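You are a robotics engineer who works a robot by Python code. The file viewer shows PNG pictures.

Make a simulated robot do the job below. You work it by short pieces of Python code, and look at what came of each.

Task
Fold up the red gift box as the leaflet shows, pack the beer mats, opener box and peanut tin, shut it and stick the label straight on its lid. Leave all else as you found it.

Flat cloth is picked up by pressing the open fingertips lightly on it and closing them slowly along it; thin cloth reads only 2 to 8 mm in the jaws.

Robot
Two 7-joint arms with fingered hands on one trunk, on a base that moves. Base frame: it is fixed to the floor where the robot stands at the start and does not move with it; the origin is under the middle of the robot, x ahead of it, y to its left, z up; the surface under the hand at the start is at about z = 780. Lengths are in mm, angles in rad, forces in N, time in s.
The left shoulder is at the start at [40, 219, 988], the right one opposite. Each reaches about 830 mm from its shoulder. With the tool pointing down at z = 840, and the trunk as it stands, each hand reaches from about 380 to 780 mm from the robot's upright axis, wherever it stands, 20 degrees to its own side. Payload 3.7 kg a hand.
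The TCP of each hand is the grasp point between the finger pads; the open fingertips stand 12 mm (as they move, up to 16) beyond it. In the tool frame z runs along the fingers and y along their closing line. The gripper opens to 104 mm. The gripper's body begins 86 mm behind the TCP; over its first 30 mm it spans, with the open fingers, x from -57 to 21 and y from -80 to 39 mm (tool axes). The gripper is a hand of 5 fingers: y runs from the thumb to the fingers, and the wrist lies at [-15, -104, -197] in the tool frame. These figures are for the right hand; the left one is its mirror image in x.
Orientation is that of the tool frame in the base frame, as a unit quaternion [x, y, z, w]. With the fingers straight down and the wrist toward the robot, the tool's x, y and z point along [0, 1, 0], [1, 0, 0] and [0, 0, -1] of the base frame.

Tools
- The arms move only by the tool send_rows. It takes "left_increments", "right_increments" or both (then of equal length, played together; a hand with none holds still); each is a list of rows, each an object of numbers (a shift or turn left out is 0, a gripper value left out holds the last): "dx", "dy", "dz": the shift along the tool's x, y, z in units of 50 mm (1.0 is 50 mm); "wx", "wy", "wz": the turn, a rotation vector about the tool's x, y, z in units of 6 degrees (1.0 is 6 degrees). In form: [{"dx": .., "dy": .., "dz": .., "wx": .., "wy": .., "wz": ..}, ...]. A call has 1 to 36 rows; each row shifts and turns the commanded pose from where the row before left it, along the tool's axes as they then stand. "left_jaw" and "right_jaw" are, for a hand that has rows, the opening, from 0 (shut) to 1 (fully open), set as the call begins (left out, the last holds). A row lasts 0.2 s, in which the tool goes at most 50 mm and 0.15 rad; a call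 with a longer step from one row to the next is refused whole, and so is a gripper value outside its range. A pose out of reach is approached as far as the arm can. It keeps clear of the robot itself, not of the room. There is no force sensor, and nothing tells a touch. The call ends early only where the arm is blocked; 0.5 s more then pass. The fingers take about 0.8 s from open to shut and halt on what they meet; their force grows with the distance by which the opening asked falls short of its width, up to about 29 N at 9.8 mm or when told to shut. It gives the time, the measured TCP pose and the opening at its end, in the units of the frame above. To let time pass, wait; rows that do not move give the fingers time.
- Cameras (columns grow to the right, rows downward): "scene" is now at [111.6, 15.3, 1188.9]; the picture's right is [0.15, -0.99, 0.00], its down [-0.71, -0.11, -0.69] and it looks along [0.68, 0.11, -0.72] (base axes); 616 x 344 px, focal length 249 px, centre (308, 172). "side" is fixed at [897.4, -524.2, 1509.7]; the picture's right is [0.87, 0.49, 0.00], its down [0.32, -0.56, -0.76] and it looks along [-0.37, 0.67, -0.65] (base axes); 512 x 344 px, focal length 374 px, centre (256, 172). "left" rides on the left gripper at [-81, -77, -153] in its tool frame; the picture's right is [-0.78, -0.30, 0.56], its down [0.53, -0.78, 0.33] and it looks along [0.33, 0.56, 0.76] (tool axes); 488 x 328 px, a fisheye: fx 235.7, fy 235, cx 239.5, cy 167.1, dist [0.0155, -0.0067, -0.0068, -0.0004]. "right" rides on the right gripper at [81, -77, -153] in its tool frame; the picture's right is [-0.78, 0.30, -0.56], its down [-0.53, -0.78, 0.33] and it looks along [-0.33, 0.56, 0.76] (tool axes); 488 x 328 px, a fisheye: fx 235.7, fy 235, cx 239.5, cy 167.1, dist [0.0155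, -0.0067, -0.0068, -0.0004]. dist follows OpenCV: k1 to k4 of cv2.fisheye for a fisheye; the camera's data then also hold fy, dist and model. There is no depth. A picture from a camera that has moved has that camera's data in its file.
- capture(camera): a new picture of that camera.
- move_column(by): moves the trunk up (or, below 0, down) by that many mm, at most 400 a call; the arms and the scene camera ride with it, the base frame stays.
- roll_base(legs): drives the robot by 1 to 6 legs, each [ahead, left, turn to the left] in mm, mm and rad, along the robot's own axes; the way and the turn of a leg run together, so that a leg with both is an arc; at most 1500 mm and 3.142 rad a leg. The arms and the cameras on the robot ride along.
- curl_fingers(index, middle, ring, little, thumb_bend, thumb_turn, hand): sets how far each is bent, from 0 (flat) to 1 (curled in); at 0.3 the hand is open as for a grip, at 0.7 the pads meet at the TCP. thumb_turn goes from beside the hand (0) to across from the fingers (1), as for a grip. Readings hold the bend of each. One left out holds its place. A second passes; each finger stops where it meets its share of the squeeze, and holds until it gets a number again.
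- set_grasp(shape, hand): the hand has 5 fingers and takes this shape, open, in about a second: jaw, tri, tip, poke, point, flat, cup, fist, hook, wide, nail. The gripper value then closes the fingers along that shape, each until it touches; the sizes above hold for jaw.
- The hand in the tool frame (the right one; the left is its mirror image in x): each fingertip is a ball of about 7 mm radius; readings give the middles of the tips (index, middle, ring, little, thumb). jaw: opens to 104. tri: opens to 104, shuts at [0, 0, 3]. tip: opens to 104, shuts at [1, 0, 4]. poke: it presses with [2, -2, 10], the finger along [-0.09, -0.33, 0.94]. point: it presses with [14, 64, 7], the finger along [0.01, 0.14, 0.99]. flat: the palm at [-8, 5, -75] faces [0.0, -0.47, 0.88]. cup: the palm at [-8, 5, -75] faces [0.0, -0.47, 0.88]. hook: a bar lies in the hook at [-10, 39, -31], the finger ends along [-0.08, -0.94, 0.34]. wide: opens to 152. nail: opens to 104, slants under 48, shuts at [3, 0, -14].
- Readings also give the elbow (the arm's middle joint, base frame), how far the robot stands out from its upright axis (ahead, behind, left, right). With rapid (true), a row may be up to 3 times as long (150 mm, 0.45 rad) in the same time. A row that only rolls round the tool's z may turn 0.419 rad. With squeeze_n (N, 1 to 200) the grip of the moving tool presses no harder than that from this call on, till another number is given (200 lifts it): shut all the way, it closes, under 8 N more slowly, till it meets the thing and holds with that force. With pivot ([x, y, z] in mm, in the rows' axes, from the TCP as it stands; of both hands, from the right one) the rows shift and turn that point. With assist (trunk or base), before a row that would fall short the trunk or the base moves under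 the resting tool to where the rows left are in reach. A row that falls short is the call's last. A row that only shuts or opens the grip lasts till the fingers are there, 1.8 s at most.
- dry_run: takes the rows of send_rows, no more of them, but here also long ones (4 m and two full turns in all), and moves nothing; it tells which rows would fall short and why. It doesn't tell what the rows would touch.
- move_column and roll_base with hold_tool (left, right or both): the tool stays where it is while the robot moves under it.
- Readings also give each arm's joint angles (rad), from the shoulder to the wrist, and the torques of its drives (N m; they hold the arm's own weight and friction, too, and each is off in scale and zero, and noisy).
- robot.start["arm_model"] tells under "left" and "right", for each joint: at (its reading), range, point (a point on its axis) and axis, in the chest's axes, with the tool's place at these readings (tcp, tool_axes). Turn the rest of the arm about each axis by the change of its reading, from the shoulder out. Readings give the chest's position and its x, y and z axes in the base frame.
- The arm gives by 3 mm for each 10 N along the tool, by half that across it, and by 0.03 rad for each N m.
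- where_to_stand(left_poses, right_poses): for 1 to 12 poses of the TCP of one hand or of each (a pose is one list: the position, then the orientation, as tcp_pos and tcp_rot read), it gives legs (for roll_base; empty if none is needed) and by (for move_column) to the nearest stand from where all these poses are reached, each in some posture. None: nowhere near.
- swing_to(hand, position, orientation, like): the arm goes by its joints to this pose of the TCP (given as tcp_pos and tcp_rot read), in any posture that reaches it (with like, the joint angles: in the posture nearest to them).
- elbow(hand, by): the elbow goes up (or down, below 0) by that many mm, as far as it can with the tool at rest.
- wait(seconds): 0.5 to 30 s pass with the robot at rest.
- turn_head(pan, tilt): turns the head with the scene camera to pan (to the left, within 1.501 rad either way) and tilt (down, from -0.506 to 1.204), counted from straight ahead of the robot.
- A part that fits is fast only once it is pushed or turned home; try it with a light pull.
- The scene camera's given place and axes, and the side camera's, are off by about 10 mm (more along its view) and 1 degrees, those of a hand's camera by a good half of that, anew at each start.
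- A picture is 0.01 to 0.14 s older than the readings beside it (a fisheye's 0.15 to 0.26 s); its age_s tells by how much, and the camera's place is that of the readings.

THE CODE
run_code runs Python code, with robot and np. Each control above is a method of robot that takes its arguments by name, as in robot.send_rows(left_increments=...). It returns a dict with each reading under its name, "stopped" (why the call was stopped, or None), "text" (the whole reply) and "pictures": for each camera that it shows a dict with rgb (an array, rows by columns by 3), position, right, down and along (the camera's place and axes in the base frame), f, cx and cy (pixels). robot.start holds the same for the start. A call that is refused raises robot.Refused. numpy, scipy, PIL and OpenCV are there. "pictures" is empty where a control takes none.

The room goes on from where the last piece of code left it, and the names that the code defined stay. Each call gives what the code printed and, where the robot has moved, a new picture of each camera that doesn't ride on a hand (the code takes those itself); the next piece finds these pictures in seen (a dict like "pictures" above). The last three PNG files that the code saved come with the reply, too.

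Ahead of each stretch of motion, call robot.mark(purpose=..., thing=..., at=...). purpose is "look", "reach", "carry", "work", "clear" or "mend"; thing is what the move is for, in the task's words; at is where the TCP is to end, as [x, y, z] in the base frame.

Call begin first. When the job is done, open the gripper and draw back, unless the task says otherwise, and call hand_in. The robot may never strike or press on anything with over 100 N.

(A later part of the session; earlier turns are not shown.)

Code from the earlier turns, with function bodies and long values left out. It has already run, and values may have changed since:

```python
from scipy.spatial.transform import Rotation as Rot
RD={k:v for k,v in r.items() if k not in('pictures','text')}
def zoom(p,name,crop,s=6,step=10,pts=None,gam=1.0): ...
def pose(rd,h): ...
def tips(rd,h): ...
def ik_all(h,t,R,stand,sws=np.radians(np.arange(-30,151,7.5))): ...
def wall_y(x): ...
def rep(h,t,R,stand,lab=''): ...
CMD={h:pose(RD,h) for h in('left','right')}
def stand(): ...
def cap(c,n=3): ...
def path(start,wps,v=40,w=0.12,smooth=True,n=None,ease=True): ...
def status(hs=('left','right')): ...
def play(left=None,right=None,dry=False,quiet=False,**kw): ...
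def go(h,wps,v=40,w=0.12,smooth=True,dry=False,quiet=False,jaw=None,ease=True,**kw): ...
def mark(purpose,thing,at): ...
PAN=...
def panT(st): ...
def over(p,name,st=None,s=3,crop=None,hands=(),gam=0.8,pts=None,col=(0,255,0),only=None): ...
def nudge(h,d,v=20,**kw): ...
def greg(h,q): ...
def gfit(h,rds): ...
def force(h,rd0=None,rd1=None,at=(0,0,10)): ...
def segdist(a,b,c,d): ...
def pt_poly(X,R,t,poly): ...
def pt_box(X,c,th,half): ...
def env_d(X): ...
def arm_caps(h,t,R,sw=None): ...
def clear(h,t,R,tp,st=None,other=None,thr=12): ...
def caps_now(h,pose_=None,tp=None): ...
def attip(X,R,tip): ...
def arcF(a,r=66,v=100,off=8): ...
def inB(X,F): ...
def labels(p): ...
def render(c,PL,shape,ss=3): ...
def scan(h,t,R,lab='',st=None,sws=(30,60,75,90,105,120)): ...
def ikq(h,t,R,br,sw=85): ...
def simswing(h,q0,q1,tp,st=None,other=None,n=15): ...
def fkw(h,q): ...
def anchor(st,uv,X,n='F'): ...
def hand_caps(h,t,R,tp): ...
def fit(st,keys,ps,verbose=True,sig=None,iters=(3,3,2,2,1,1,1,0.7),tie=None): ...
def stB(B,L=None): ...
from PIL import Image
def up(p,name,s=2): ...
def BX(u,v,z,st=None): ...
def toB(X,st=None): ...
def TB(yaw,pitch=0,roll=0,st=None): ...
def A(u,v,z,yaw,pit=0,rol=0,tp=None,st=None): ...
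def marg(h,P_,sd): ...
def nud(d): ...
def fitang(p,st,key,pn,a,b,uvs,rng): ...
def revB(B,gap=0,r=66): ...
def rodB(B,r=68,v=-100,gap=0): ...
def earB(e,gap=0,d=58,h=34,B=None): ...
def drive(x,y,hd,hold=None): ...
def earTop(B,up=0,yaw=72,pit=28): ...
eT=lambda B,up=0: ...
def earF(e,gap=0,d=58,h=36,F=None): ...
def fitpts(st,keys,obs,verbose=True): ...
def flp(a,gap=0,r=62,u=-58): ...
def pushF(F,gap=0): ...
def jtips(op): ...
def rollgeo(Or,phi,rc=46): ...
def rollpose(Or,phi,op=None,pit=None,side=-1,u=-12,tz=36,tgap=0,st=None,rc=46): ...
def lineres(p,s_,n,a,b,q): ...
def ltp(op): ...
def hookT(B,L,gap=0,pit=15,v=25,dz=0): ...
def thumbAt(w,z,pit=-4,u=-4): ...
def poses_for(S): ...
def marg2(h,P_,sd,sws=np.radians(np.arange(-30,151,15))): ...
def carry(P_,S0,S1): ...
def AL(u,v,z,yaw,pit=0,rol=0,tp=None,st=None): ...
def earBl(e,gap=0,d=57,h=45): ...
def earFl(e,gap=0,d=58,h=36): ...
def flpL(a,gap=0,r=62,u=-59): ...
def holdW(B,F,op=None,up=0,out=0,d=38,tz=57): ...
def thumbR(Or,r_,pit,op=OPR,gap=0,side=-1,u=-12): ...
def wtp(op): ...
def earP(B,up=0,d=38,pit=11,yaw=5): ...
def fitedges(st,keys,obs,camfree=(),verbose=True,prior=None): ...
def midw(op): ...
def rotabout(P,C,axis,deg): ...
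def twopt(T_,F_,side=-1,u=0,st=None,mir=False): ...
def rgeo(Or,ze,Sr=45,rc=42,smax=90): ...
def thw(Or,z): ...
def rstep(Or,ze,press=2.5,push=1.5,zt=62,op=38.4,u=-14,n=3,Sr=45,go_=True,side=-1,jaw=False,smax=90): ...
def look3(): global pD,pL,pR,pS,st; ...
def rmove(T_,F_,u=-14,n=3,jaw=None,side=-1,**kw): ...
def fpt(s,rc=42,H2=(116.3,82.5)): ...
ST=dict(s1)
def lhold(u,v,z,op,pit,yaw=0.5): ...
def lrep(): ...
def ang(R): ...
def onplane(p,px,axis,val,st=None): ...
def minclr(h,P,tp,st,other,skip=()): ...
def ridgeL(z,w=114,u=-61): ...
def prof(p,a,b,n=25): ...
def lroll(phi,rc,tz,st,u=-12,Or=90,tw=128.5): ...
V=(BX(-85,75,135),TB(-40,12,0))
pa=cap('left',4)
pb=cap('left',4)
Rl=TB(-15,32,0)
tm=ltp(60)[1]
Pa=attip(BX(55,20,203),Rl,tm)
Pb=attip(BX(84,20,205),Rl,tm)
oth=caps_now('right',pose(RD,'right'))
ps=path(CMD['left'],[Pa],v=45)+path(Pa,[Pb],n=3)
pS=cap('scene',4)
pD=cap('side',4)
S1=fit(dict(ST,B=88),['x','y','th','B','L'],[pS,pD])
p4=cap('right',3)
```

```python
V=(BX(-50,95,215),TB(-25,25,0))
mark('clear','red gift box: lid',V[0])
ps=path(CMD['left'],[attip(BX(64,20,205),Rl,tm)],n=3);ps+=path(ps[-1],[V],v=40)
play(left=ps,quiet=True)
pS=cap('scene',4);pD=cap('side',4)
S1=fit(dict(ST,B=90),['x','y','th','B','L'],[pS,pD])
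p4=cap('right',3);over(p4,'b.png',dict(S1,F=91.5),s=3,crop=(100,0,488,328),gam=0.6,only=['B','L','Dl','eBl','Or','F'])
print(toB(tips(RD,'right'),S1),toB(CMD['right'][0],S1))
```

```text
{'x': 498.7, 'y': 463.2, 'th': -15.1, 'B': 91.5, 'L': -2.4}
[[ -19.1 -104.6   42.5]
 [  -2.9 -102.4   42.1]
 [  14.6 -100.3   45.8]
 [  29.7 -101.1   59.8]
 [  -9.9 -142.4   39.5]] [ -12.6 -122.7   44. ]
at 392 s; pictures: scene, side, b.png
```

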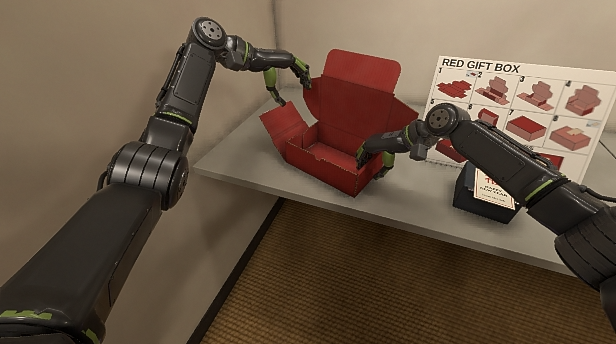

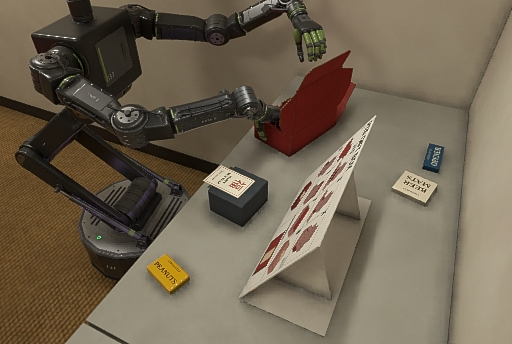

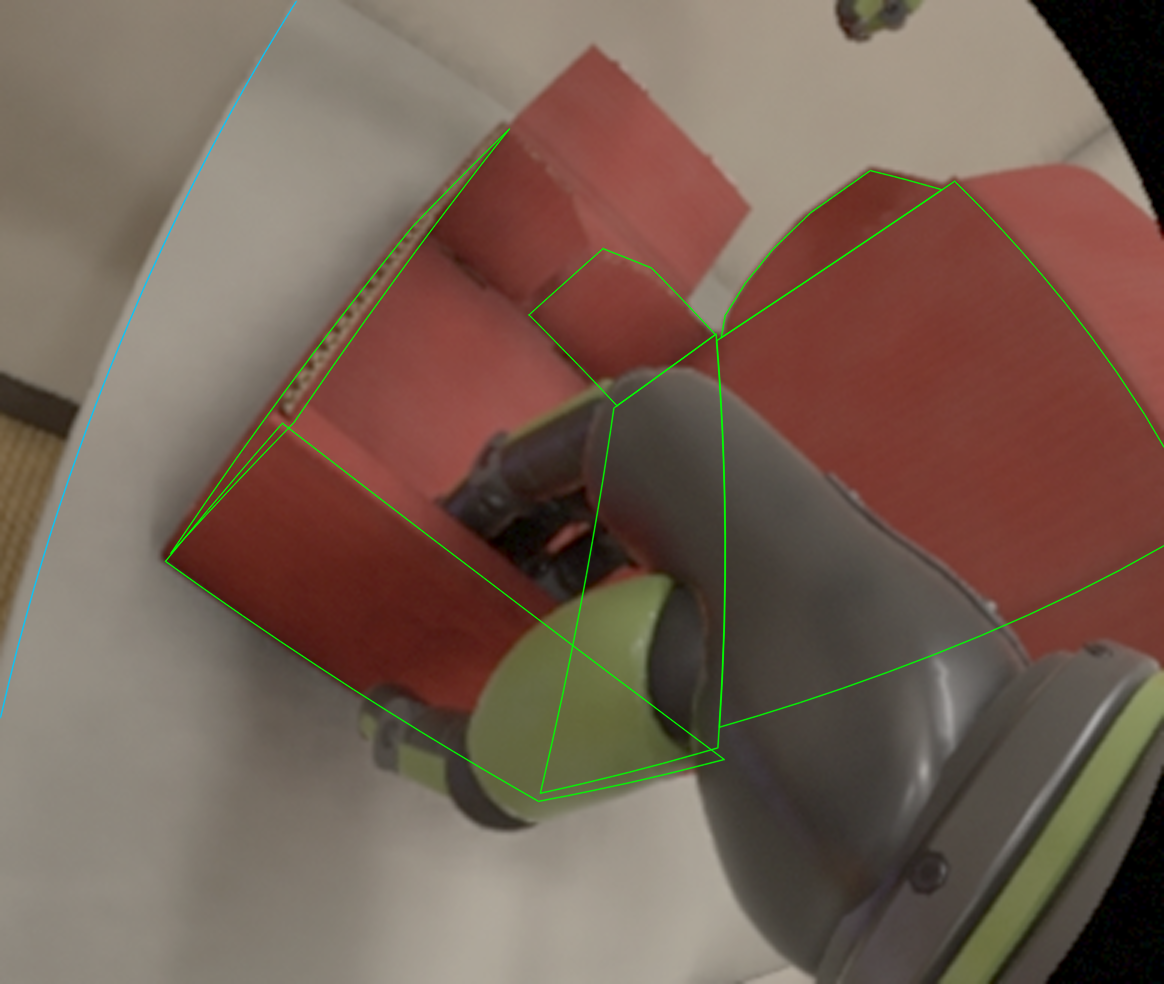

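```python
SN=dict(ST,x=502,y=452,th=21,B=90,L=-2.5,F=91);SD=(-25,245,np.radians(21),1043)
def wallst(Ol,phi,st=None): return dict(st or SN,Ol=Ol,Sl=phi*0.5 if phi<110 else 55+(phi-110)*0.1,Il=phi-(phi*0.5 if phi<110 else 55+(phi-110)*0.1),eBl=max(83,min(Ol,90)),eFl=max(82,min(Ol,90)))
def mind(h,P,tp,st,keys):
    T=panT(st);m=(99,None)
    for a,b,r_,n in hand_caps(h,*P,tp):
        X=np.linspace(a,b,9)
        for k in keys:
            d=pt_poly(X,*T[k],PAN[k][3]).min()-1.5-r_
            if d<m[0]: m=(d,n,k)
    return m
def lraise(Ol,phi,yaw,pit,rol=0,u=-18,rc=42,op=56,gap=0,st=None):
    st=wallst(Ol,phi,st);R=TB(yaw,pit,rol,st);f=rollgeo(Ol,phi,rc);b=np.radians(Ol+phi);n=np.array([np.sin(b),-np.cos(b)])
    s=25.
    for i in range(12):
        q=f+s*n;P=attip(BX(u,q[0],q[1],st),R,ltp(op)[0]);m=mind('left',P,ltp(op),st,['Il','Ol']);s-=m[0]-gap
        if abs(m[0]-gap)<0.1: break
    return P,st,m,s
for a in ((48,0,-35,55,0,-10,40,56,12),(48,0,-35,55,0,-10),(60,6,-45,55,0,-12),(75,15,-62,55,0,-15),(88,27,-82,56,0,-18),(90,45,-90,56,0,-18)):
    P,st,m,s=lraise(*a);print(a[:4],m[1:],round(s),np.round(toB(P[0]+(P[1]@ltp(56).T).T,st))[[0,4]].tolist(),clear('left',*P,ltp(56),st,thr=25));rep('left',*P,SD)
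```

```text
(48, 0, -35, 55) ('p0', 'Il') 29 [[-10.0, 230.0, 67.0], [-41.0, 260.0, 10.0]] ft/table:1 pt/table:13 p0/Il:13 f0/Il:15 p1/Il:24
           l wristloc [ 368.  393. -194.] d=421  sw -30..98 best 22 m=0.76 q=[ 0.1  0.4  0.2  1.8  1.6 -0.8 -1.1] wallgap 75..379
(48, 0, -35, 55) ('p0', 'Il') 17 [[-10.0, 223.0, 77.0], [-41.0, 252.0, 19.0]] p0/Il:1 f0/Il:3 ft/table:11 p1/Il:13 f1/Il:16 palm/Il:19 pt/table:21
           l wristloc [ 368.  385. -185.] d=413  sw -30..90 best 22 m=0.72 q=[ 0.1  0.4  0.2  1.8  1.6 -0.8 -1. ] wallgap 81..383
(60, 6, -45, 55) ('p0', 'Il') 2 [[-12.0, 188.0, 107.0], [-37.0, 222.0, 49.0]] p0/Il:1 f0/Il:2 f1/Il:13 p1/Il:13 f2/Il:24
           l wristloc [ 396.  381. -155.] d=423  sw -30..150 best 22 m=0.77 q=[ 0.2  0.4  0.1  1.7  1.7 -0.9 -1. ] wallgap 69..368
(75, 15, -62, 55) ('f0', 'Il') 1 [[-15.0, 150.0, 123.0], [-29.0, 190.0, 66.0]] f0/Il:1 f1/Il:8 f2/Il:18 p0/Il:19
           l wristloc [ 455.  381. -138.] d=468  sw -30..150 best 30 m=0.91 q=[ 0.5  0.5 -0.1  1.5  2.  -1.1 -1.1] wallgap 77..341
(88, 27, -82, 56) ('f0', 'Il') 1 [[-18.0, 112.0, 125.0], [-18.0, 154.0, 67.0]] f0/Il:1 f1/Il:2 f2/Il:8 ft/Ol:22 ft/Sl:23
           l wristloc [ 535.  362. -140.] d=536  sw -30..135 best 38 m=0.63 q=[ 0.8  0.5 -0.4  1.1  2.2 -1.3 -1.4] wallgap 110..312
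(90, 45, -90, 56) ('f1', 'Il') 1 [[-18.0, 95.0, 120.0], [-12.0, 136.0, 62.0]] f1/Il:1 f0/Il:1 f2/Il:5 ft/Ol:6 ft/eFl:10 ft/Sl:13 ft/eBl:15
           l wristloc [ 569.  344. -146.] d=565  sw -22..135 best 38 m=0.50 q=[ 0.9  0.5 -0.5  0.9  2.3 -1.5 -1.5] wallgap 139..289
at 392 s; pictures: none, as the robot has not moved
```

```python
def elb(h,P,sd,sw):
    s=ik_all(h,*P,sd,sws=np.radians([sw]));return (np.round(s[0][2]),round(wall_y(s[0][2][0])-s[0][2][1]),round(s[0][3],2)) if s else None
KEY=[(48,0,-18,48,-25,-10,46,56,14),(48,0,-18,48,-25,-10,46),(60,6,-30,50,-15,-12,46),(75,15,-50,52,-5,-15,44),(88,27,-75,54,0,-18,42),(90,45,-88,55,0,-18,42)]
for a in KEY:
    P,st,m,s=lraise(*a);print(a[:5],m[1:],round(s),np.round(toB(P[0]+(P[1]@ltp(56).T).T,st))[[0,4]].tolist(),clear('left',*P,ltp(56),st,thr=25));rep('left',*P,SD);print('      ',[elb('left',P,SD,sw) for sw in (30,60,90)])
def swivel(h):
    s=ik_all(h,*pose(RD,h),stand(),sws=np.radians(np.arange(-30,150,3)));e=np.array(RD[h+'_elbow'])
    return round(np.degrees(min(s,key=lambda a:np.linalg.norm(a[2]-e))[0])) if s else None
print(swivel('left'),swivel('right'),RD['left_joint angles'],RD['right_joint angles'])
```

```text
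(48, 0, -18, 48, -25) ('p0', 'Il') 25 [[-10.0, 232.0, 74.0], [-61.0, 231.0, 24.0]] p0/Il:15 ft/table:16 f0/Il:17
           l wristloc [ 335.  342. -170.] d=364  sw -30..150 best 7 m=0.51 q=[ 0.1  0.2  0.3  2.   1.  -0.8 -0.2] wallgap 67..424
       [(array([-96., 610., 764.]), 235, np.float64(0.51)), (array([-126.,  703.,  845.]), 140, np.float64(0.51)), (array([-105.,  765.,  954.]), 80, np.float64(0.51))]
(48, 0, -18, 48, -25) ('p0', 'Il') 9 [[-10.0, 220.0, 85.0], [-61.0, 219.0, 35.0]] p0/Il:1 f0/Il:2 palm/Il:16 p1/Il:18 f1/Il:19
           l wristloc [ 335.  330. -159.] d=355  sw -30..120 best 7 m=0.48 q=[ 0.1  0.2  0.3  2.   0.9 -0.9 -0.2] wallgap 68..430
       [(array([-91., 613., 765.]), 233, np.float64(0.48)), (array([-120.,  707.,  848.]), 137, np.float64(0.48)), (array([-98., 767., 959.]), 78, np.float64(0.48))]
(60, 6, -30, 50, -15) ('f0', 'Il') 1 [[-12.0, 189.0, 111.0], [-56.0, 205.0, 58.0]] f0/Il:1 p0/Il:3 f1/Il:15 p1/Il:17 palm/Il:24
           l wristloc [ 356.  338. -135.] d=366  sw -30..112 best 7 m=0.52 q=[ 0.2  0.2  0.3  2.   1.1 -1.  -0.4] wallgap 67..410
       [(array([-68., 630., 774.]), 217, np.float64(0.52)), (array([-101.,  718.,  858.]), 127, np.float64(0.52)), (array([-87., 771., 972.]), 74, np.float64(0.48))]
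(75, 15, -50, 52, -5) ('f0', 'Il') 1 [[-15.0, 150.0, 125.0], [-43.0, 185.0, 70.0]] f0/Il:1 f1/Il:11 p0/Il:16 f2/Il:24
           l wristloc [ 411.  356. -125.] d=417  sw -30..150 best 15 m=0.74 q=[ 0.3  0.3  0.2  1.8  1.5 -1.1 -0.8] wallgap 71..374
       [(array([-25., 653., 793.]), 197, np.float64(0.74)), (array([-59., 730., 872.]), 118, np.float64(0.7)), (array([-52., 773., 979.]), 75, np.float64(0.05))]
(88, 27, -75, 54, 0) ('f0', 'Il') 1 [[-18.0, 112.0, 125.0], [-23.0, 155.0, 69.0]] f0/Il:1 f1/Il:4 f2/Il:12 ft/Ol:23 ft/Sl:24
           l wristloc [ 505.  359. -131.] d=505  sw -30..135 best 30 m=0.75 q=[ 0.6  0.5 -0.2  1.3  2.  -1.3 -1.2] wallgap 95..331
       [(array([ 52., 666., 831.]), 188, np.float64(0.75)), (array([ 27., 726., 893.]), 127, np.float64(0.32)), None]
(90, 45, -88, 55, 0) ('f1', 'Il') 1 [[-18.0, 95.0, 119.0], [-14.0, 137.0, 62.0]] f1/Il:1 f0/Il:1 f2/Il:5 ft/Ol:7 ft/eFl:10 ft/Sl:13 ft/eBl:17
           l wristloc [ 561.  345. -142.] d=556  sw -30..135 best 38 m=0.55 q=[ 0.9  0.5 -0.5  1.   2.2 -1.5 -1.4] wallgap 132..307
       [(array([104., 660., 863.]), 197, np.float64(0.5)), (array([ 88., 705., 909.]), 152, np.float64(0.26)), None]
24 72 [1.405, 0.3, -0.342, 0.724, 1.278, -1.351, -0.815] [1.361, 0.37, -1.229, 1.014, 1.707, -1.04, -0.658]
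at 392 s; pictures: none, as the robot has not moved
```

```python
ST.update(x=498.7,y=463.0,th=-15.1,B=90,L=-2.5,F=91)
mark('reach','red gift box: right side wall',BX(-12.6,-119,44))
P=(BX(-12.6,-119,44),CMD['right'][1])
play(right=[P,P],right_jaw=0.0,squeeze_n=12,quiet=True);print(toB(tips(RD,'right'))[[0,1,4]],force('right'))
mark('carry','red gift box: turn to face the robot',P[0])
drive(-25,245,21,hold='both');status();print(stand(),swivel('left'),swivel('right'),force('right'),toB(tips(RD,'right'))[[0,1,4]])
```

```text
[[ -19.6 -110.8   40.6]
 [  -1.6 -108.9   40.7]
 [ -10.7 -133.8   39. ]] [0.3 1.1 0.1]
left [473.1 569.3 995.8] err [ 0.8  0.8 -0.2] [ 0.1  0.1 -0. ] w 59.2 elbow [137.2, 675.1, 927.9] q [1.108, 0.429, -0.318, 1.449, 1.361, -1.468, -0.466] tau [15.84, 1.39, 3.27, 3.16, 0.3, 0.9, -0.02]
right [454.  349.8 824. ] err [-1.5 -1.8 -2. ] [-0.3  0.  -0.2] w 3.7 elbow [373.9, -58.9, 977.0] q [1.272, 0.796, -1.29, 1.868, 1.381, -0.916, 0.009] tau [13.47, 0.58, 8.0, 1.0, 0.16, 0.89, 0.09]
t 396.5 wallgap 184 chest [-28.8, 245.2, 1039.1]
[-32.0, 245.1, 0.366] (-28.8, 245.2, np.float64(0.3655943058315447), 1039.1)
left [473.1 569.3 995.8] err [0. 0. 0.] [0. 0. 0.] w 59.2 elbow [137.2, 675.1, 927.9] q [1.108, 0.429, -0.318, 1.449, 1.361, -1.468, -0.466] tau [15.84, 1.39, 3.27, 3.16, 0.3, 0.9, -0.02]
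right [454.  349.8 824. ] err [0. 0. 0.] [0. 0. 0.] w 3.7 elbow [373.9, -58.9, 977.0] q [1.272, 0.796, -1.29, 1.868, 1.381, -0.916, 0.009] tau [13.47, 0.58, 8.0, 1.0, 0.16, 0.89, 0.09]
t 396.5 wallgap 184 chest [-28.8, 245.2, 1039.1]
(-28.8, 245.2, np.float64(0.3655943058315447), 1039.1) 27 78 [-0.1 -0.3  0.8] [[ -21.2 -111.6   39.3]
 [  -5.  -113.    38.4]
 [ -13.9 -131.4   37.3]]
at 397 s; pictures: scene, side
```

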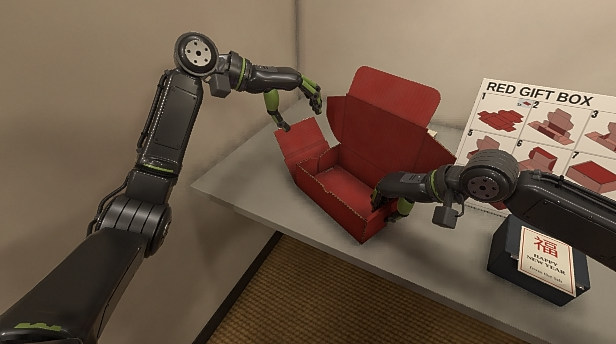

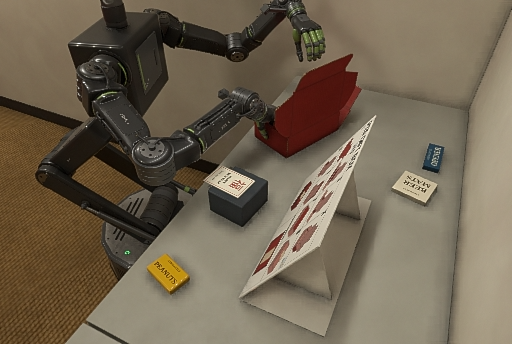

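```python
pS=cap('scene',4);pD=cap('side',4)
S1=fit(dict(ST),['x','y','th','B','L','Ol'],[pS,pD]);print(toB(tips(RD,'right'),S1)[[0,1,4]],ang(CMD['right'][1]))
S0=dict(ST,x=S1['x'],y=S1['y'],th=S1['th'],Ol=S1['Ol']);SN=dict(S0,x=502,y=452,th=21)
n=12;fr=np.cumsum([0.5]+[1]*(n-2)+[0.5])/(n-1)
pinch0=BX(-12,-118,0,S0);pinch1=BX(-12,-118,0,SN)
def mid(f):
    th=S0['th']+(21-S0['th'])*f;p=pinch0+(pinch1-pinch0)*f;s=dict(S0,x=0,y=0,th=th);o=p-BX(-12,-118,0,s);return dict(s,x=o[0],y=o[1])
R0=(CMD['right'][0]+[0,0,1.5],CMD['right'][1])
PRs=[carry(R0,S0,mid(f)) for f in fr]
P0=lraise(*KEY[0])[0];W1=(P0[0]+(BX(-95,10,45,SN)-BX(0,0,0,SN)),P0[1])
Wm=((CMD['left'][0]+W1[0])/2+[-25,0,35],Rot.from_matrix([CMD['left'][1],W1[1]]).mean().as_matrix())
PLs=path(CMD['left'],[Wm,W1],n=n)
for i in range(0,n,2): print(i,clear('left',*PLs[i],ltp(56),mid(fr[i]),thr=30),'|',clear('right',*PRs[i],jtips(5),None,thr=30))
print(W1[0],max(np.linalg.norm(PLs[i+1][0]-PLs[i][0]) for i in range(n-1)))
play(left=PLs,right=PRs,dry=True)
```

```text
{'x': 506.9, 'y': 455.4, 'th': -20.7, 'B': 89.9, 'L': -0.0, 'Ol': 47.5}
[[ -20.6 -108.9   39.3]
 [  -4.4 -108.7   38.4]
 [ -11.4 -127.9   37.3]] [94.6  7.4 -0. ]
0  | 
2  | 
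4  | 
6  | 
8  | 
10  | 
[291.20501892 634.66660466 875.26754892] 25.103686917516587
every row is in reach
left fingertips at the last pose, as now bent (base frame): [[318.0, 641.0, 901.0], [317.0, 657.0, 894.0], [314.0, 673.0, 889.0], [305.0, 690.0, 891.0], [268.0, 621.0, 848.0]]
right fingertips at the last pose, as now bent (base frame): [[523.0, 344.0, 823.0], [538.0, 349.0, 823.0], [554.0, 356.0, 827.0], [567.0, 363.0, 840.0], [538.0, 328.0, 822.0]]
at 397 s; pictures: scene, side
```

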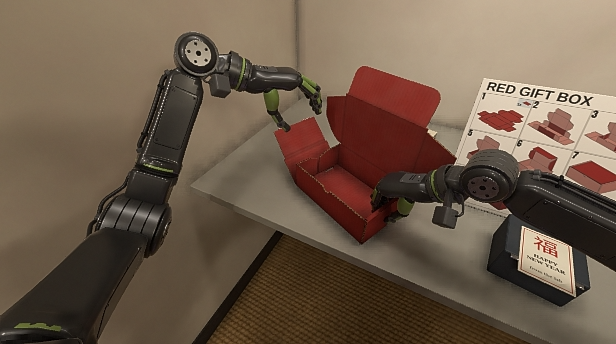

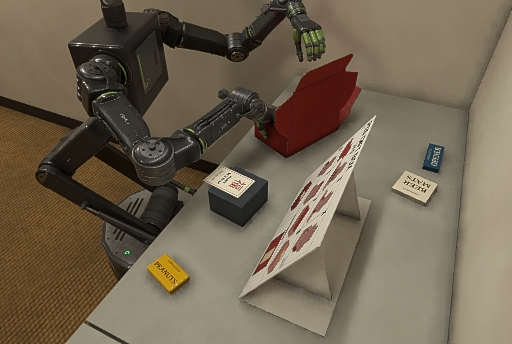

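```python
W1=(P0[0]+(BX(-70,15,25,SN)-BX(0,0,0,SN)),P0[1])
Wm=((CMD['left'][0]+W1[0])/2+[-30,0,40],Rot.from_matrix([CMD['left'][1],W1[1]]).mean().as_matrix())
PLs=path(CMD['left'],[Wm,W1],n=n)
print([clear('left',*PLs[i],ltp(56),mid(fr[i]),thr=25) for i in range(n)])
mark('carry','red gift box: turn to face the robot',PRs[-1][0])
play(left=PLs,right=PRs,left_jaw=56/104);print(swivel('left'),swivel('right'),force('right'))
pS=cap('scene',4);pD=cap('side',4)
S1=fit(dict(SN),['x','y','th','B','L','Ol'],[pS,pD]);print(toB(tips(RD,'right'),S1)[[0,1,4]])
pL=cap('left',3);over(pL,'a.png',S1,s=3,crop=(60,0,488,328),gam=0.6,only=['F','B','L','Dl','Ol','Il','eBl','eFl'])
pR=cap('right',3);over(pR,'b.png',S1,s=3,crop=(100,0,488,328),gam=0.6,only=['B','L','Dl','eBl','Or','F','Il'])
```

```text
['', '', '', '', '', '', '', '', '', 'f1/Il:20 f2/Il:23', 'f0/Il:12 f1/Il:21', 'f0/Il:20']
left [311.3 647.5 856.7] err [-1.5 -0.7  1.4] [-0.   0.  -0.2] w 55.7 elbow [-119.9, 553.6, 740.4] q [-0.115, 0.304, 0.379, 2.248, 1.045, -0.834, -0.063] tau [4.92, 4.52, 1.82, 5.47, 0.17, 0.94, 0.01]
right [533.  337.7 825.9] err [ 0.3 -0.3  0.4] [-0.   0.1 -0.1] w 3.7 elbow [395.4, 36.0, 980.7] q [1.328, 0.471, -1.15, 0.981, 1.963, -1.482, -1.292] tau [18.45, 0.54, 6.51, 2.55, 1.04, 0.22, 0.19]
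t 399.4 wallgap 290 chest [-29.6, 244.9, 1040.0]
18 69 [ 0.1  0.1 -0.5]
{'x': 505.0, 'y': 451.7, 'th': 20.1, 'B': 88.4, 'L': 2.6, 'Ol': 47.2}
[[ -21.4 -108.3   41.2]
 [  -5.2 -107.8   40.3]
 [ -11.9 -127.1   39.2]]
at 399 s; pictures: scene, side, a.png, b.png
```

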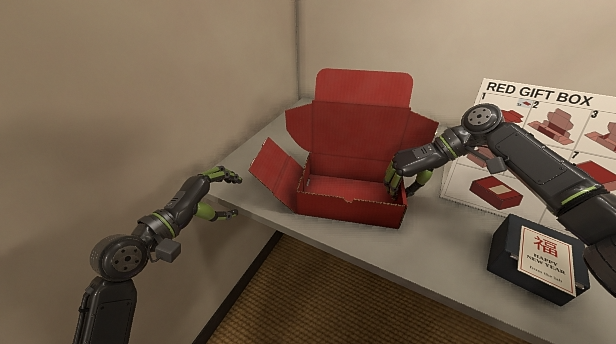

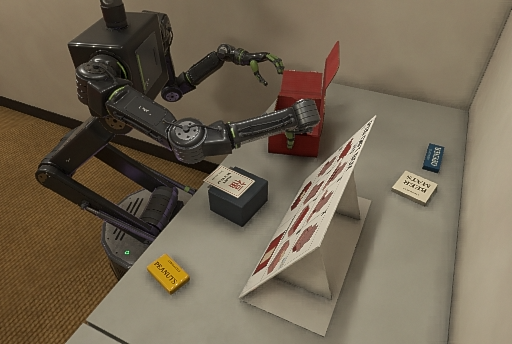

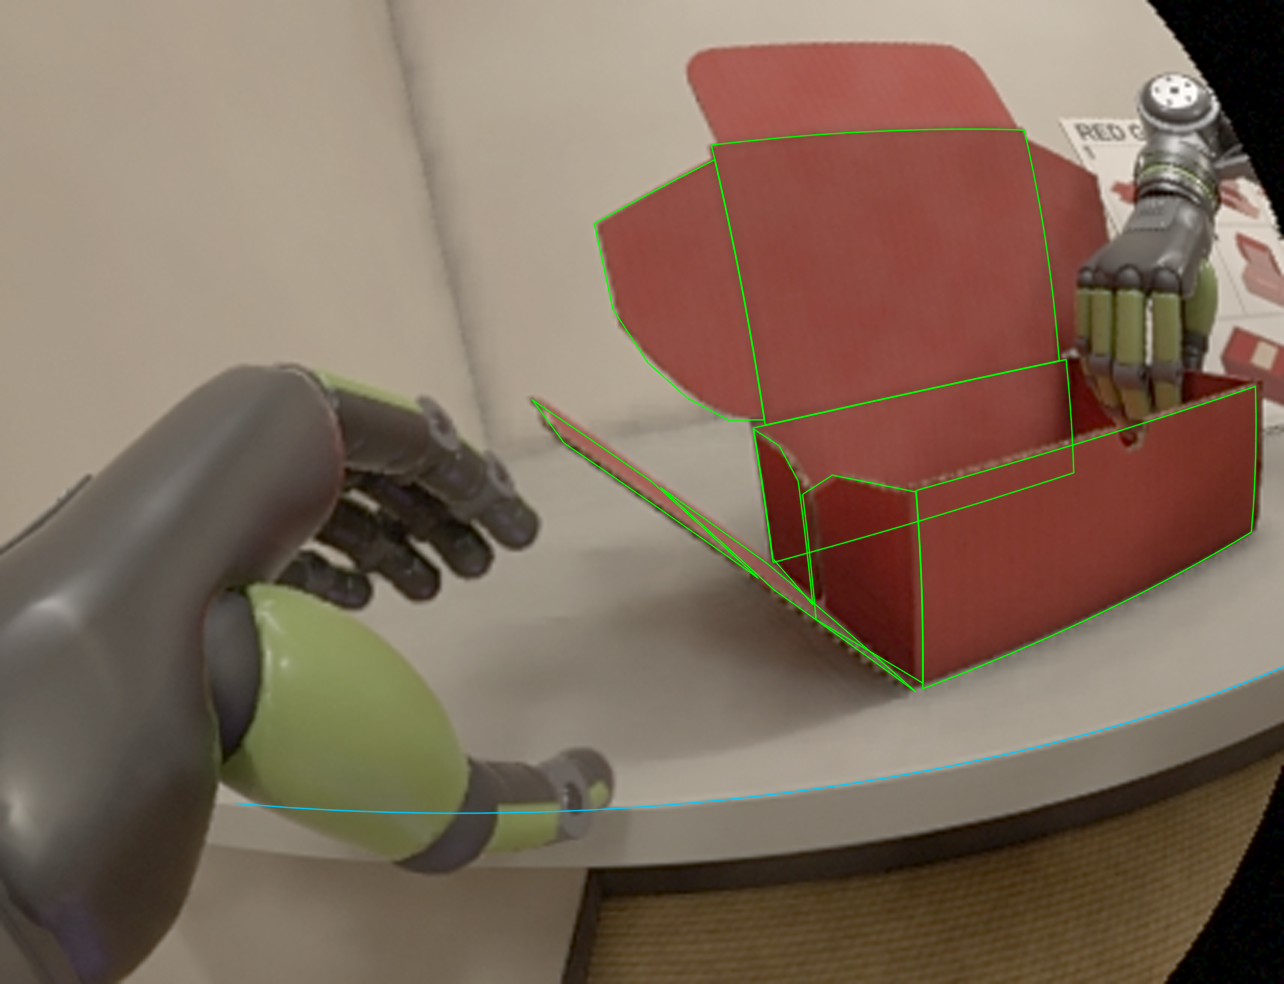

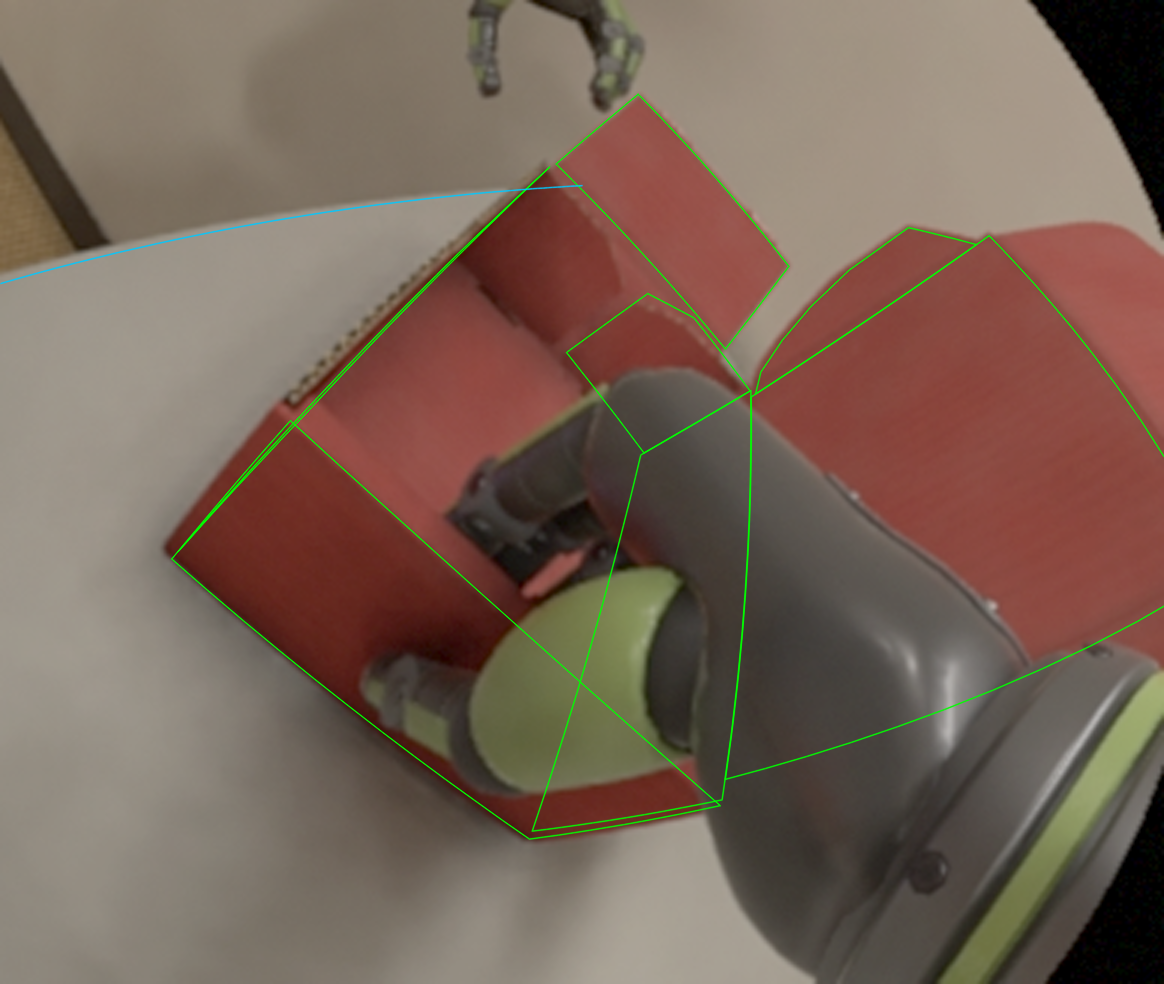

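```python
ST.update(x=S1['x']-1,y=S1['y'],th=S1['th']+0.2,B=90,L=0,Ol=47.2);SN=dict(ST)
ub=BX(1,0,0)-BX(0,0,0);vb=BX(0,1,0)-BX(0,0,0)
KP=[lraise(*a)[0] for a in [(47,0,-18,48,-25,-10,46,56,10),(53,2,-23,49,-21,-10,46),(62,7,-32,50,-14,-12,46),(75,15,-50,52,-5,-15,44),(82,21,-63,53,-2,-17,43)]]
mark('work','red gift box: left side wall up',KP[-1][0])
ps=path(CMD['left'],KP,v=25,w=0.12);print(len(ps))
PR=(CMD['right'][0]+[0,0,-6],CMD['right'][1])
play(left=ps,right=path(CMD['right'],[PR],n=3));print(force('left'),force('right'),swivel('left'))
pS=cap('scene',4);pD=cap('side',4)
S1=fit(wallst(82,21),['x','y','th','B','L','Ol','Il'],[pS,pD])
pR=cap('right',3);over(pR,'b.png',None,s=4,crop=(200,0,488,240),gam=0.6)
pL=cap('left',3);over(pL,'a.png',S1,s=3,crop=(60,0,488,328),gam=0.6,only=['F','B','L','Dl','Ol','Il'])
```

```text
12
left [427.7 588.4 881.4] err [-0.8  0.3 -0.3] [-0.1  0.2 -0. ] w 55.9 elbow [30.3, 643.5, 803.3] q [0.511, 0.426, 0.0, 1.538, 1.772, -1.18, -1.011] tau [12.0, 3.43, 2.26, 4.97, 0.82, 0.47, 0.0]
right [533.3 336.9 823.9] err [ 0.6 -1.1  4.4] [ 0.2 -0.1  0. ] w 4.1 elbow [395.5, 36.1, 975.8] q [1.323, 0.473, -1.148, 0.986, 1.96, -1.475, -1.295] tau [15.01, -0.3, 5.0, 1.75, 0.26, 0.32, 0.06]
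t 402.9 wallgap 209 chest [-29.6, 245.1, 1040.4]
[-1.1  1.4  0.3] [-0.4 -1.4  6.1] 21
{'x': 500.0, 'y': 450.4, 'th': 22.4, 'B': 89.1, 'L': 1.8, 'Ol': 85.4, 'Il': 0.9}
at 403 s; pictures: scene, side, b.png, a.png
```

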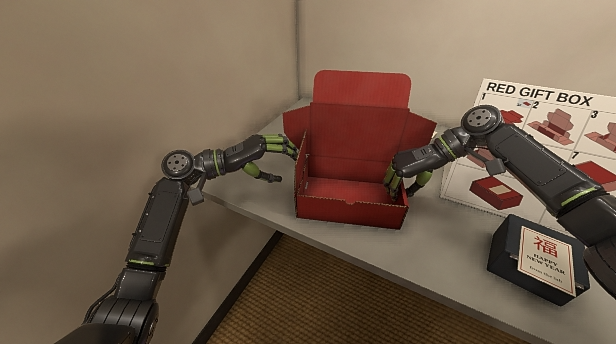

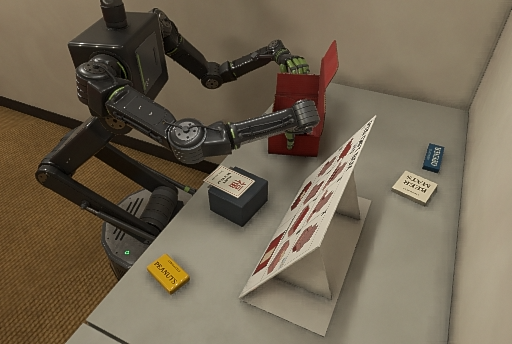

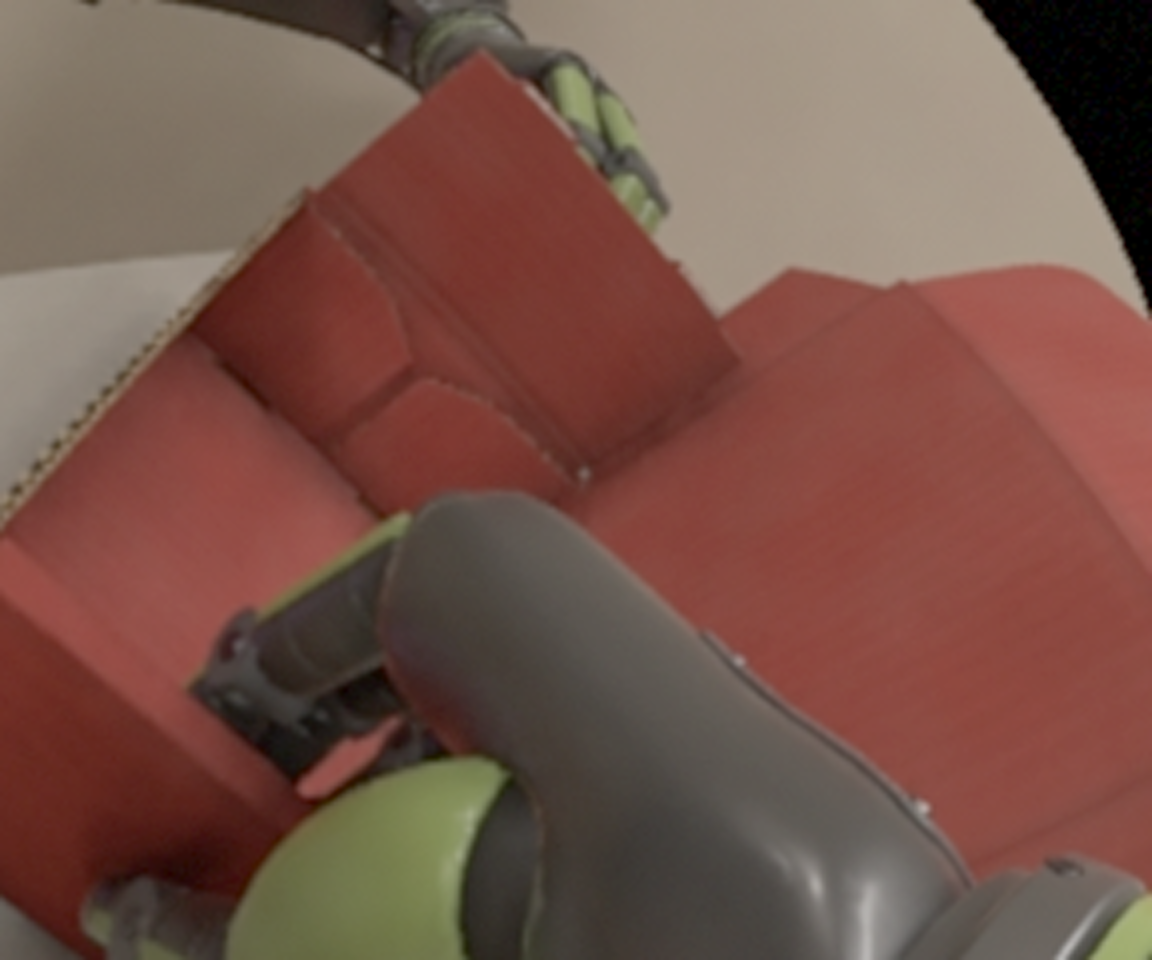

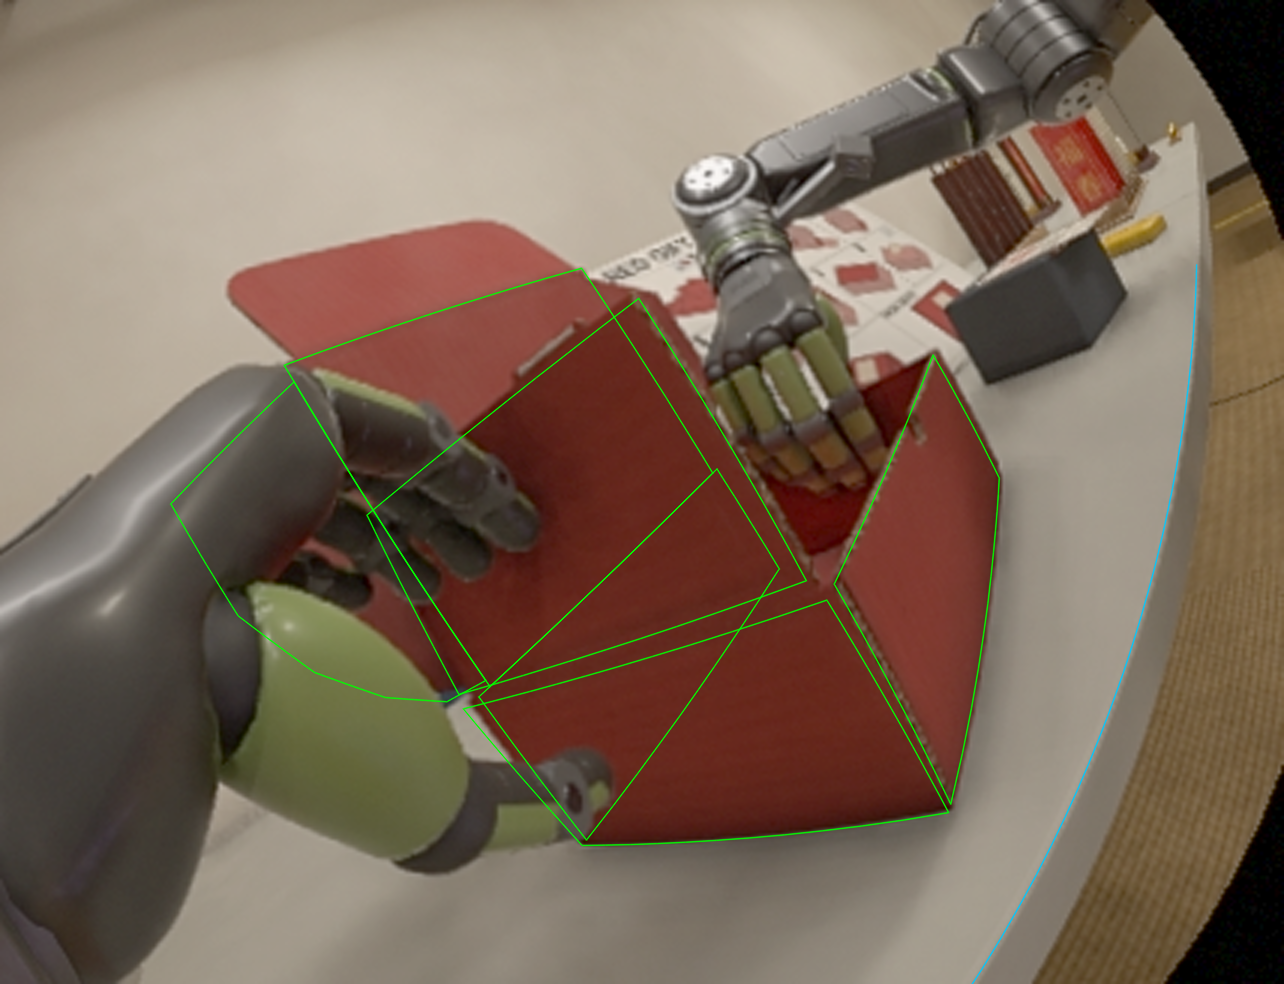

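```python
ST.update(x=S1['x'],y=S1['y'],th=S1['th'],B=89.5,L=1);SN=dict(ST)
ub=BX(1,0,0)-BX(0,0,0);vb=BX(0,1,0)-BX(0,0,0)
def lroll(phi,rc,tz,u=-12,tw=128.5,op=None):
    f=rollgeo(90,phi,rc);P,o_,p_=twopt((tw,tz),tuple(f),1,u,ST);return P,o_,p_
K2=[lraise(89,30,-78,54,0,-18,42)[0]]
for a in ((55,45,59),(75,46,56),(95,48,52)):
    P,o_,p_=lroll(*a,u=-14,tw=129.5);K2.append(P);print(a,round(o_),round(p_),clear('left',*P,ltp(o_),wallst(90,a[0]),caps_now('right',pose(RD,'right')),thr=6));rep('left',*P,stand())
```

```text
(55, 45, 59) 57 52 f1/Il:-0 f0/Il:1 ft/Ol:1 f2/Il:4 ft/eFl:5
           l wristloc [ 560.  333. -130.] d=550  sw -22..135 best 38 m=0.57 q=[ 0.9  0.5 -0.5  1.   2.2 -1.4 -1.4] wallgap 132..302
(75, 46, 56) 57 40 f1/Il:-0 f0/Il:1 ft/Ol:1 f2/Il:4 ft/eFl:4
           l wristloc [561. 314. -93.] d=539  sw -22..135 best 53 m=0.65 q=[ 1.   0.6 -0.7  1.1  2.2 -1.3 -1.3] wallgap 128..312
(95, 48, 52) 56 29 f1/Il:-0 f0/Il:0 ft/Ol:1 f2/Il:4 ft/eFl:4
           l wristloc [562. 289. -63.] d=532  sw -15..135 best 60 m=0.73 q=[ 1.1  0.6 -0.9  1.2  2.1 -1.3 -1.2] wallgap 129..308
at 403 s; pictures: none, as the robot has not moved
```

```python
mark('work','red gift box: roll left inner side wall',K2[-1][0])
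go('left',K2,v=20,w=0.11);print(force('left'),force('right'),swivel('left'),toB(tips(RD,'left'))[[0,1,4]])
pS=cap('scene',4);pD=cap('side',4)
S1=fit(wallst(89,95),['x','y','th','B','L','Ol','Il'],[pS,pD])
pR=cap('right',3);over(pR,'b.png',None,s=4,crop=(200,0,488,240),gam=0.6)
pL=cap('left',3);over(pL,'a.png',S1,s=3,crop=(60,0,488,328),gam=0.6,only=['F','Ol','Il'])
```

```text
left [448.5 537.8 854.9] err [-0.2  0.1  1.1] [0.1 0.1 0.2] w 56.4 elbow [124.7, 653.7, 873.2] q [0.92, 0.374, -0.353, 1.189, 1.655, -1.571, -1.103] tau [13.97, 2.44, 2.12, 3.73, 0.51, 0.11, 0.06]
t 405.1 wallgap 205 chest [-29.1, 244.9, 1040.4]
[0.6 0.2 2.7] [-0.4 -1.   6.2] 27 [[-20.2  67.9  86.9]
 [ -3.3  66.2  87.4]
 [-14.1 130.2  54.5]]
{'x': 499.6, 'y': 449.7, 'th': 23.1, 'B': 88.8, 'L': 2.3, 'Ol': 89.4, 'Il': 47.5}
at 405 s; pictures: scene, side, b.png, a.png
```

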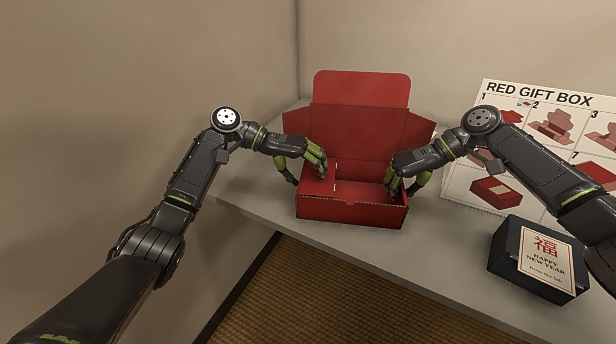

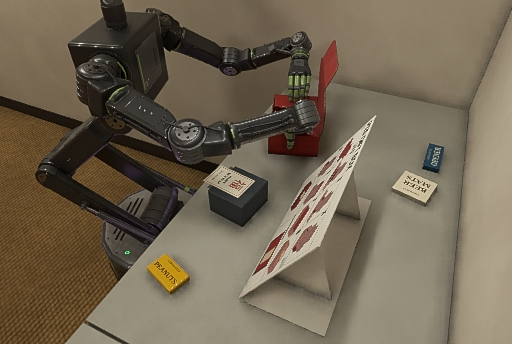

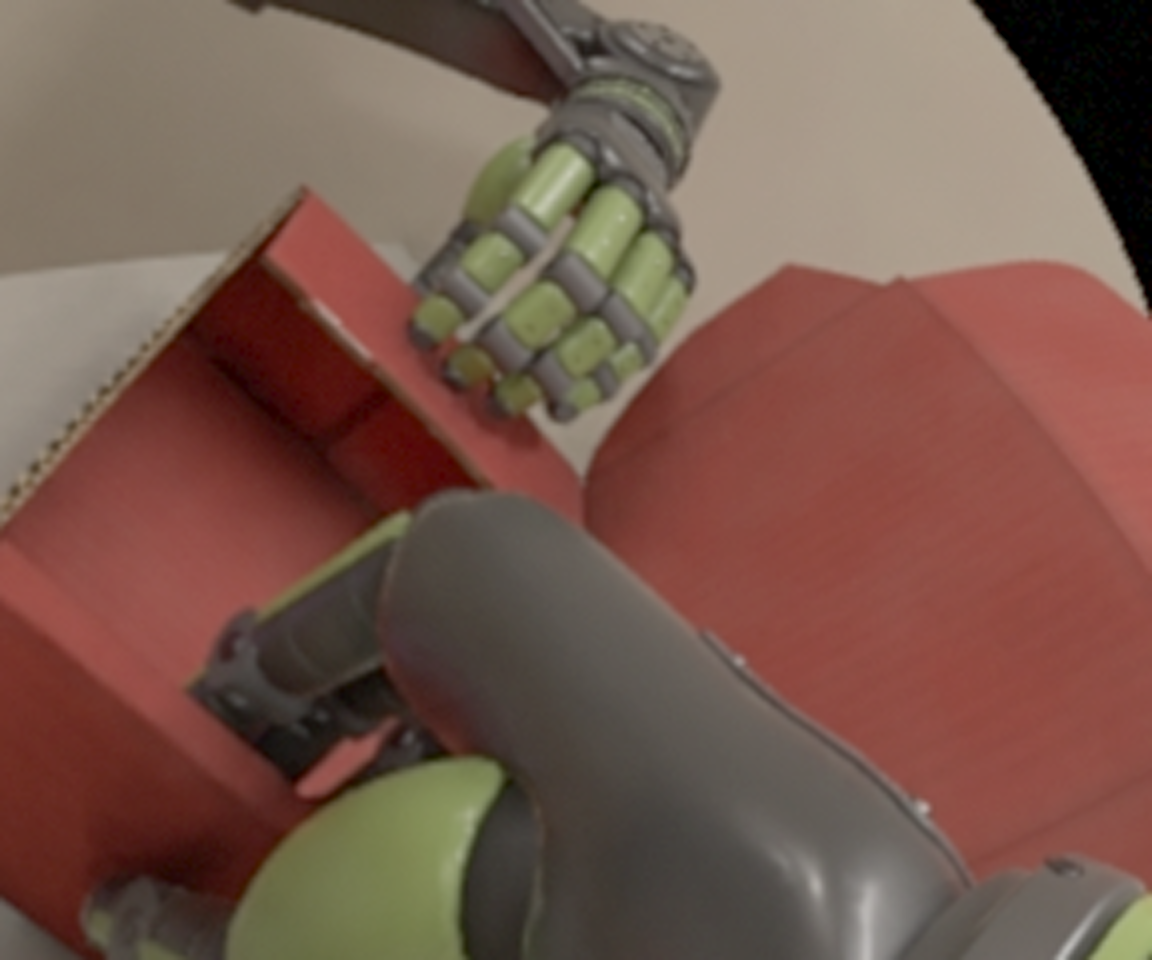

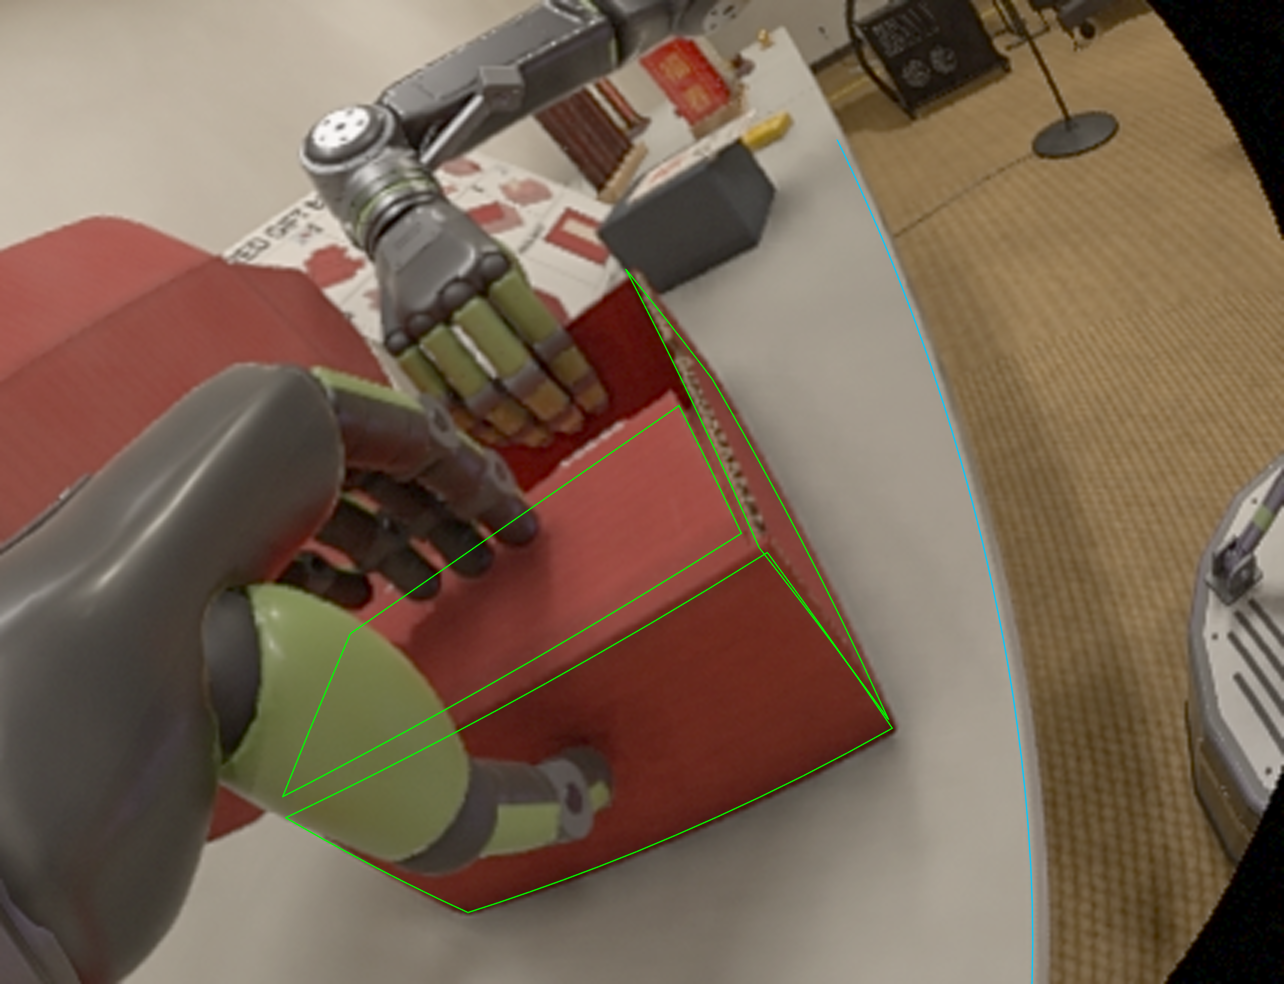

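```python
ST.update(x=S1['x'],y=S1['y'],th=S1['th']);SN=dict(ST)
ub=BX(1,0,0)-BX(0,0,0);vb=BX(0,1,0)-BX(0,0,0)
print(toB(tips(RD,'left'))[[1,4]])
for phi,rc,tz in ((112,45,51),(130,42,48),(148,40,45)):
    rmove((129,tz),tuple(np.round(rollgeo(90,phi,rc),1)),u=-14,n=2,jaw=True,side=1,squeeze_n=200)
pR=cap('right',3);over(pR,'b.png',None,s=5,crop=(200,20,400,200),gam=0.6)
pL=cap('left',3);over(pL,'a.png',None,s=4,crop=(160,60,420,328),gam=0.6)
```

```text
[[ -1.8  66.7  87.4]
 [-12.  130.8  54.5]]
cmd (129, 51) (np.float64(70.5), np.float64(71.9)) op 47 pit 20 | w 46.4 FR [-0.6 -1.1  5.7] FL [0.5 0.8 2.3] [[-3.3, 69.9, 74.2], [-13.0, 127.1, 55.0]]
cmd (129, 48) (np.float64(77.4), np.float64(59.6)) op 38 pit 13 | w 39.0 FR [-1.4 -1.4  5.7] FL [0.  0.9 4.4] [[-2.9, 77.4, 63.6], [-14.5, 129.9, 53.1]]
cmd (129, 45) (np.float64(86.3), np.float64(49.8)) op 28 pit 6 | w 33.7 FR [-1.8 -1.3  6.2] FL [0.3 0.3 4.8] [[-5.2, 81.7, 53.3], [-14.7, 127.7, 49.6]]
at 408 s; pictures: scene, side, b.png, a.png
```

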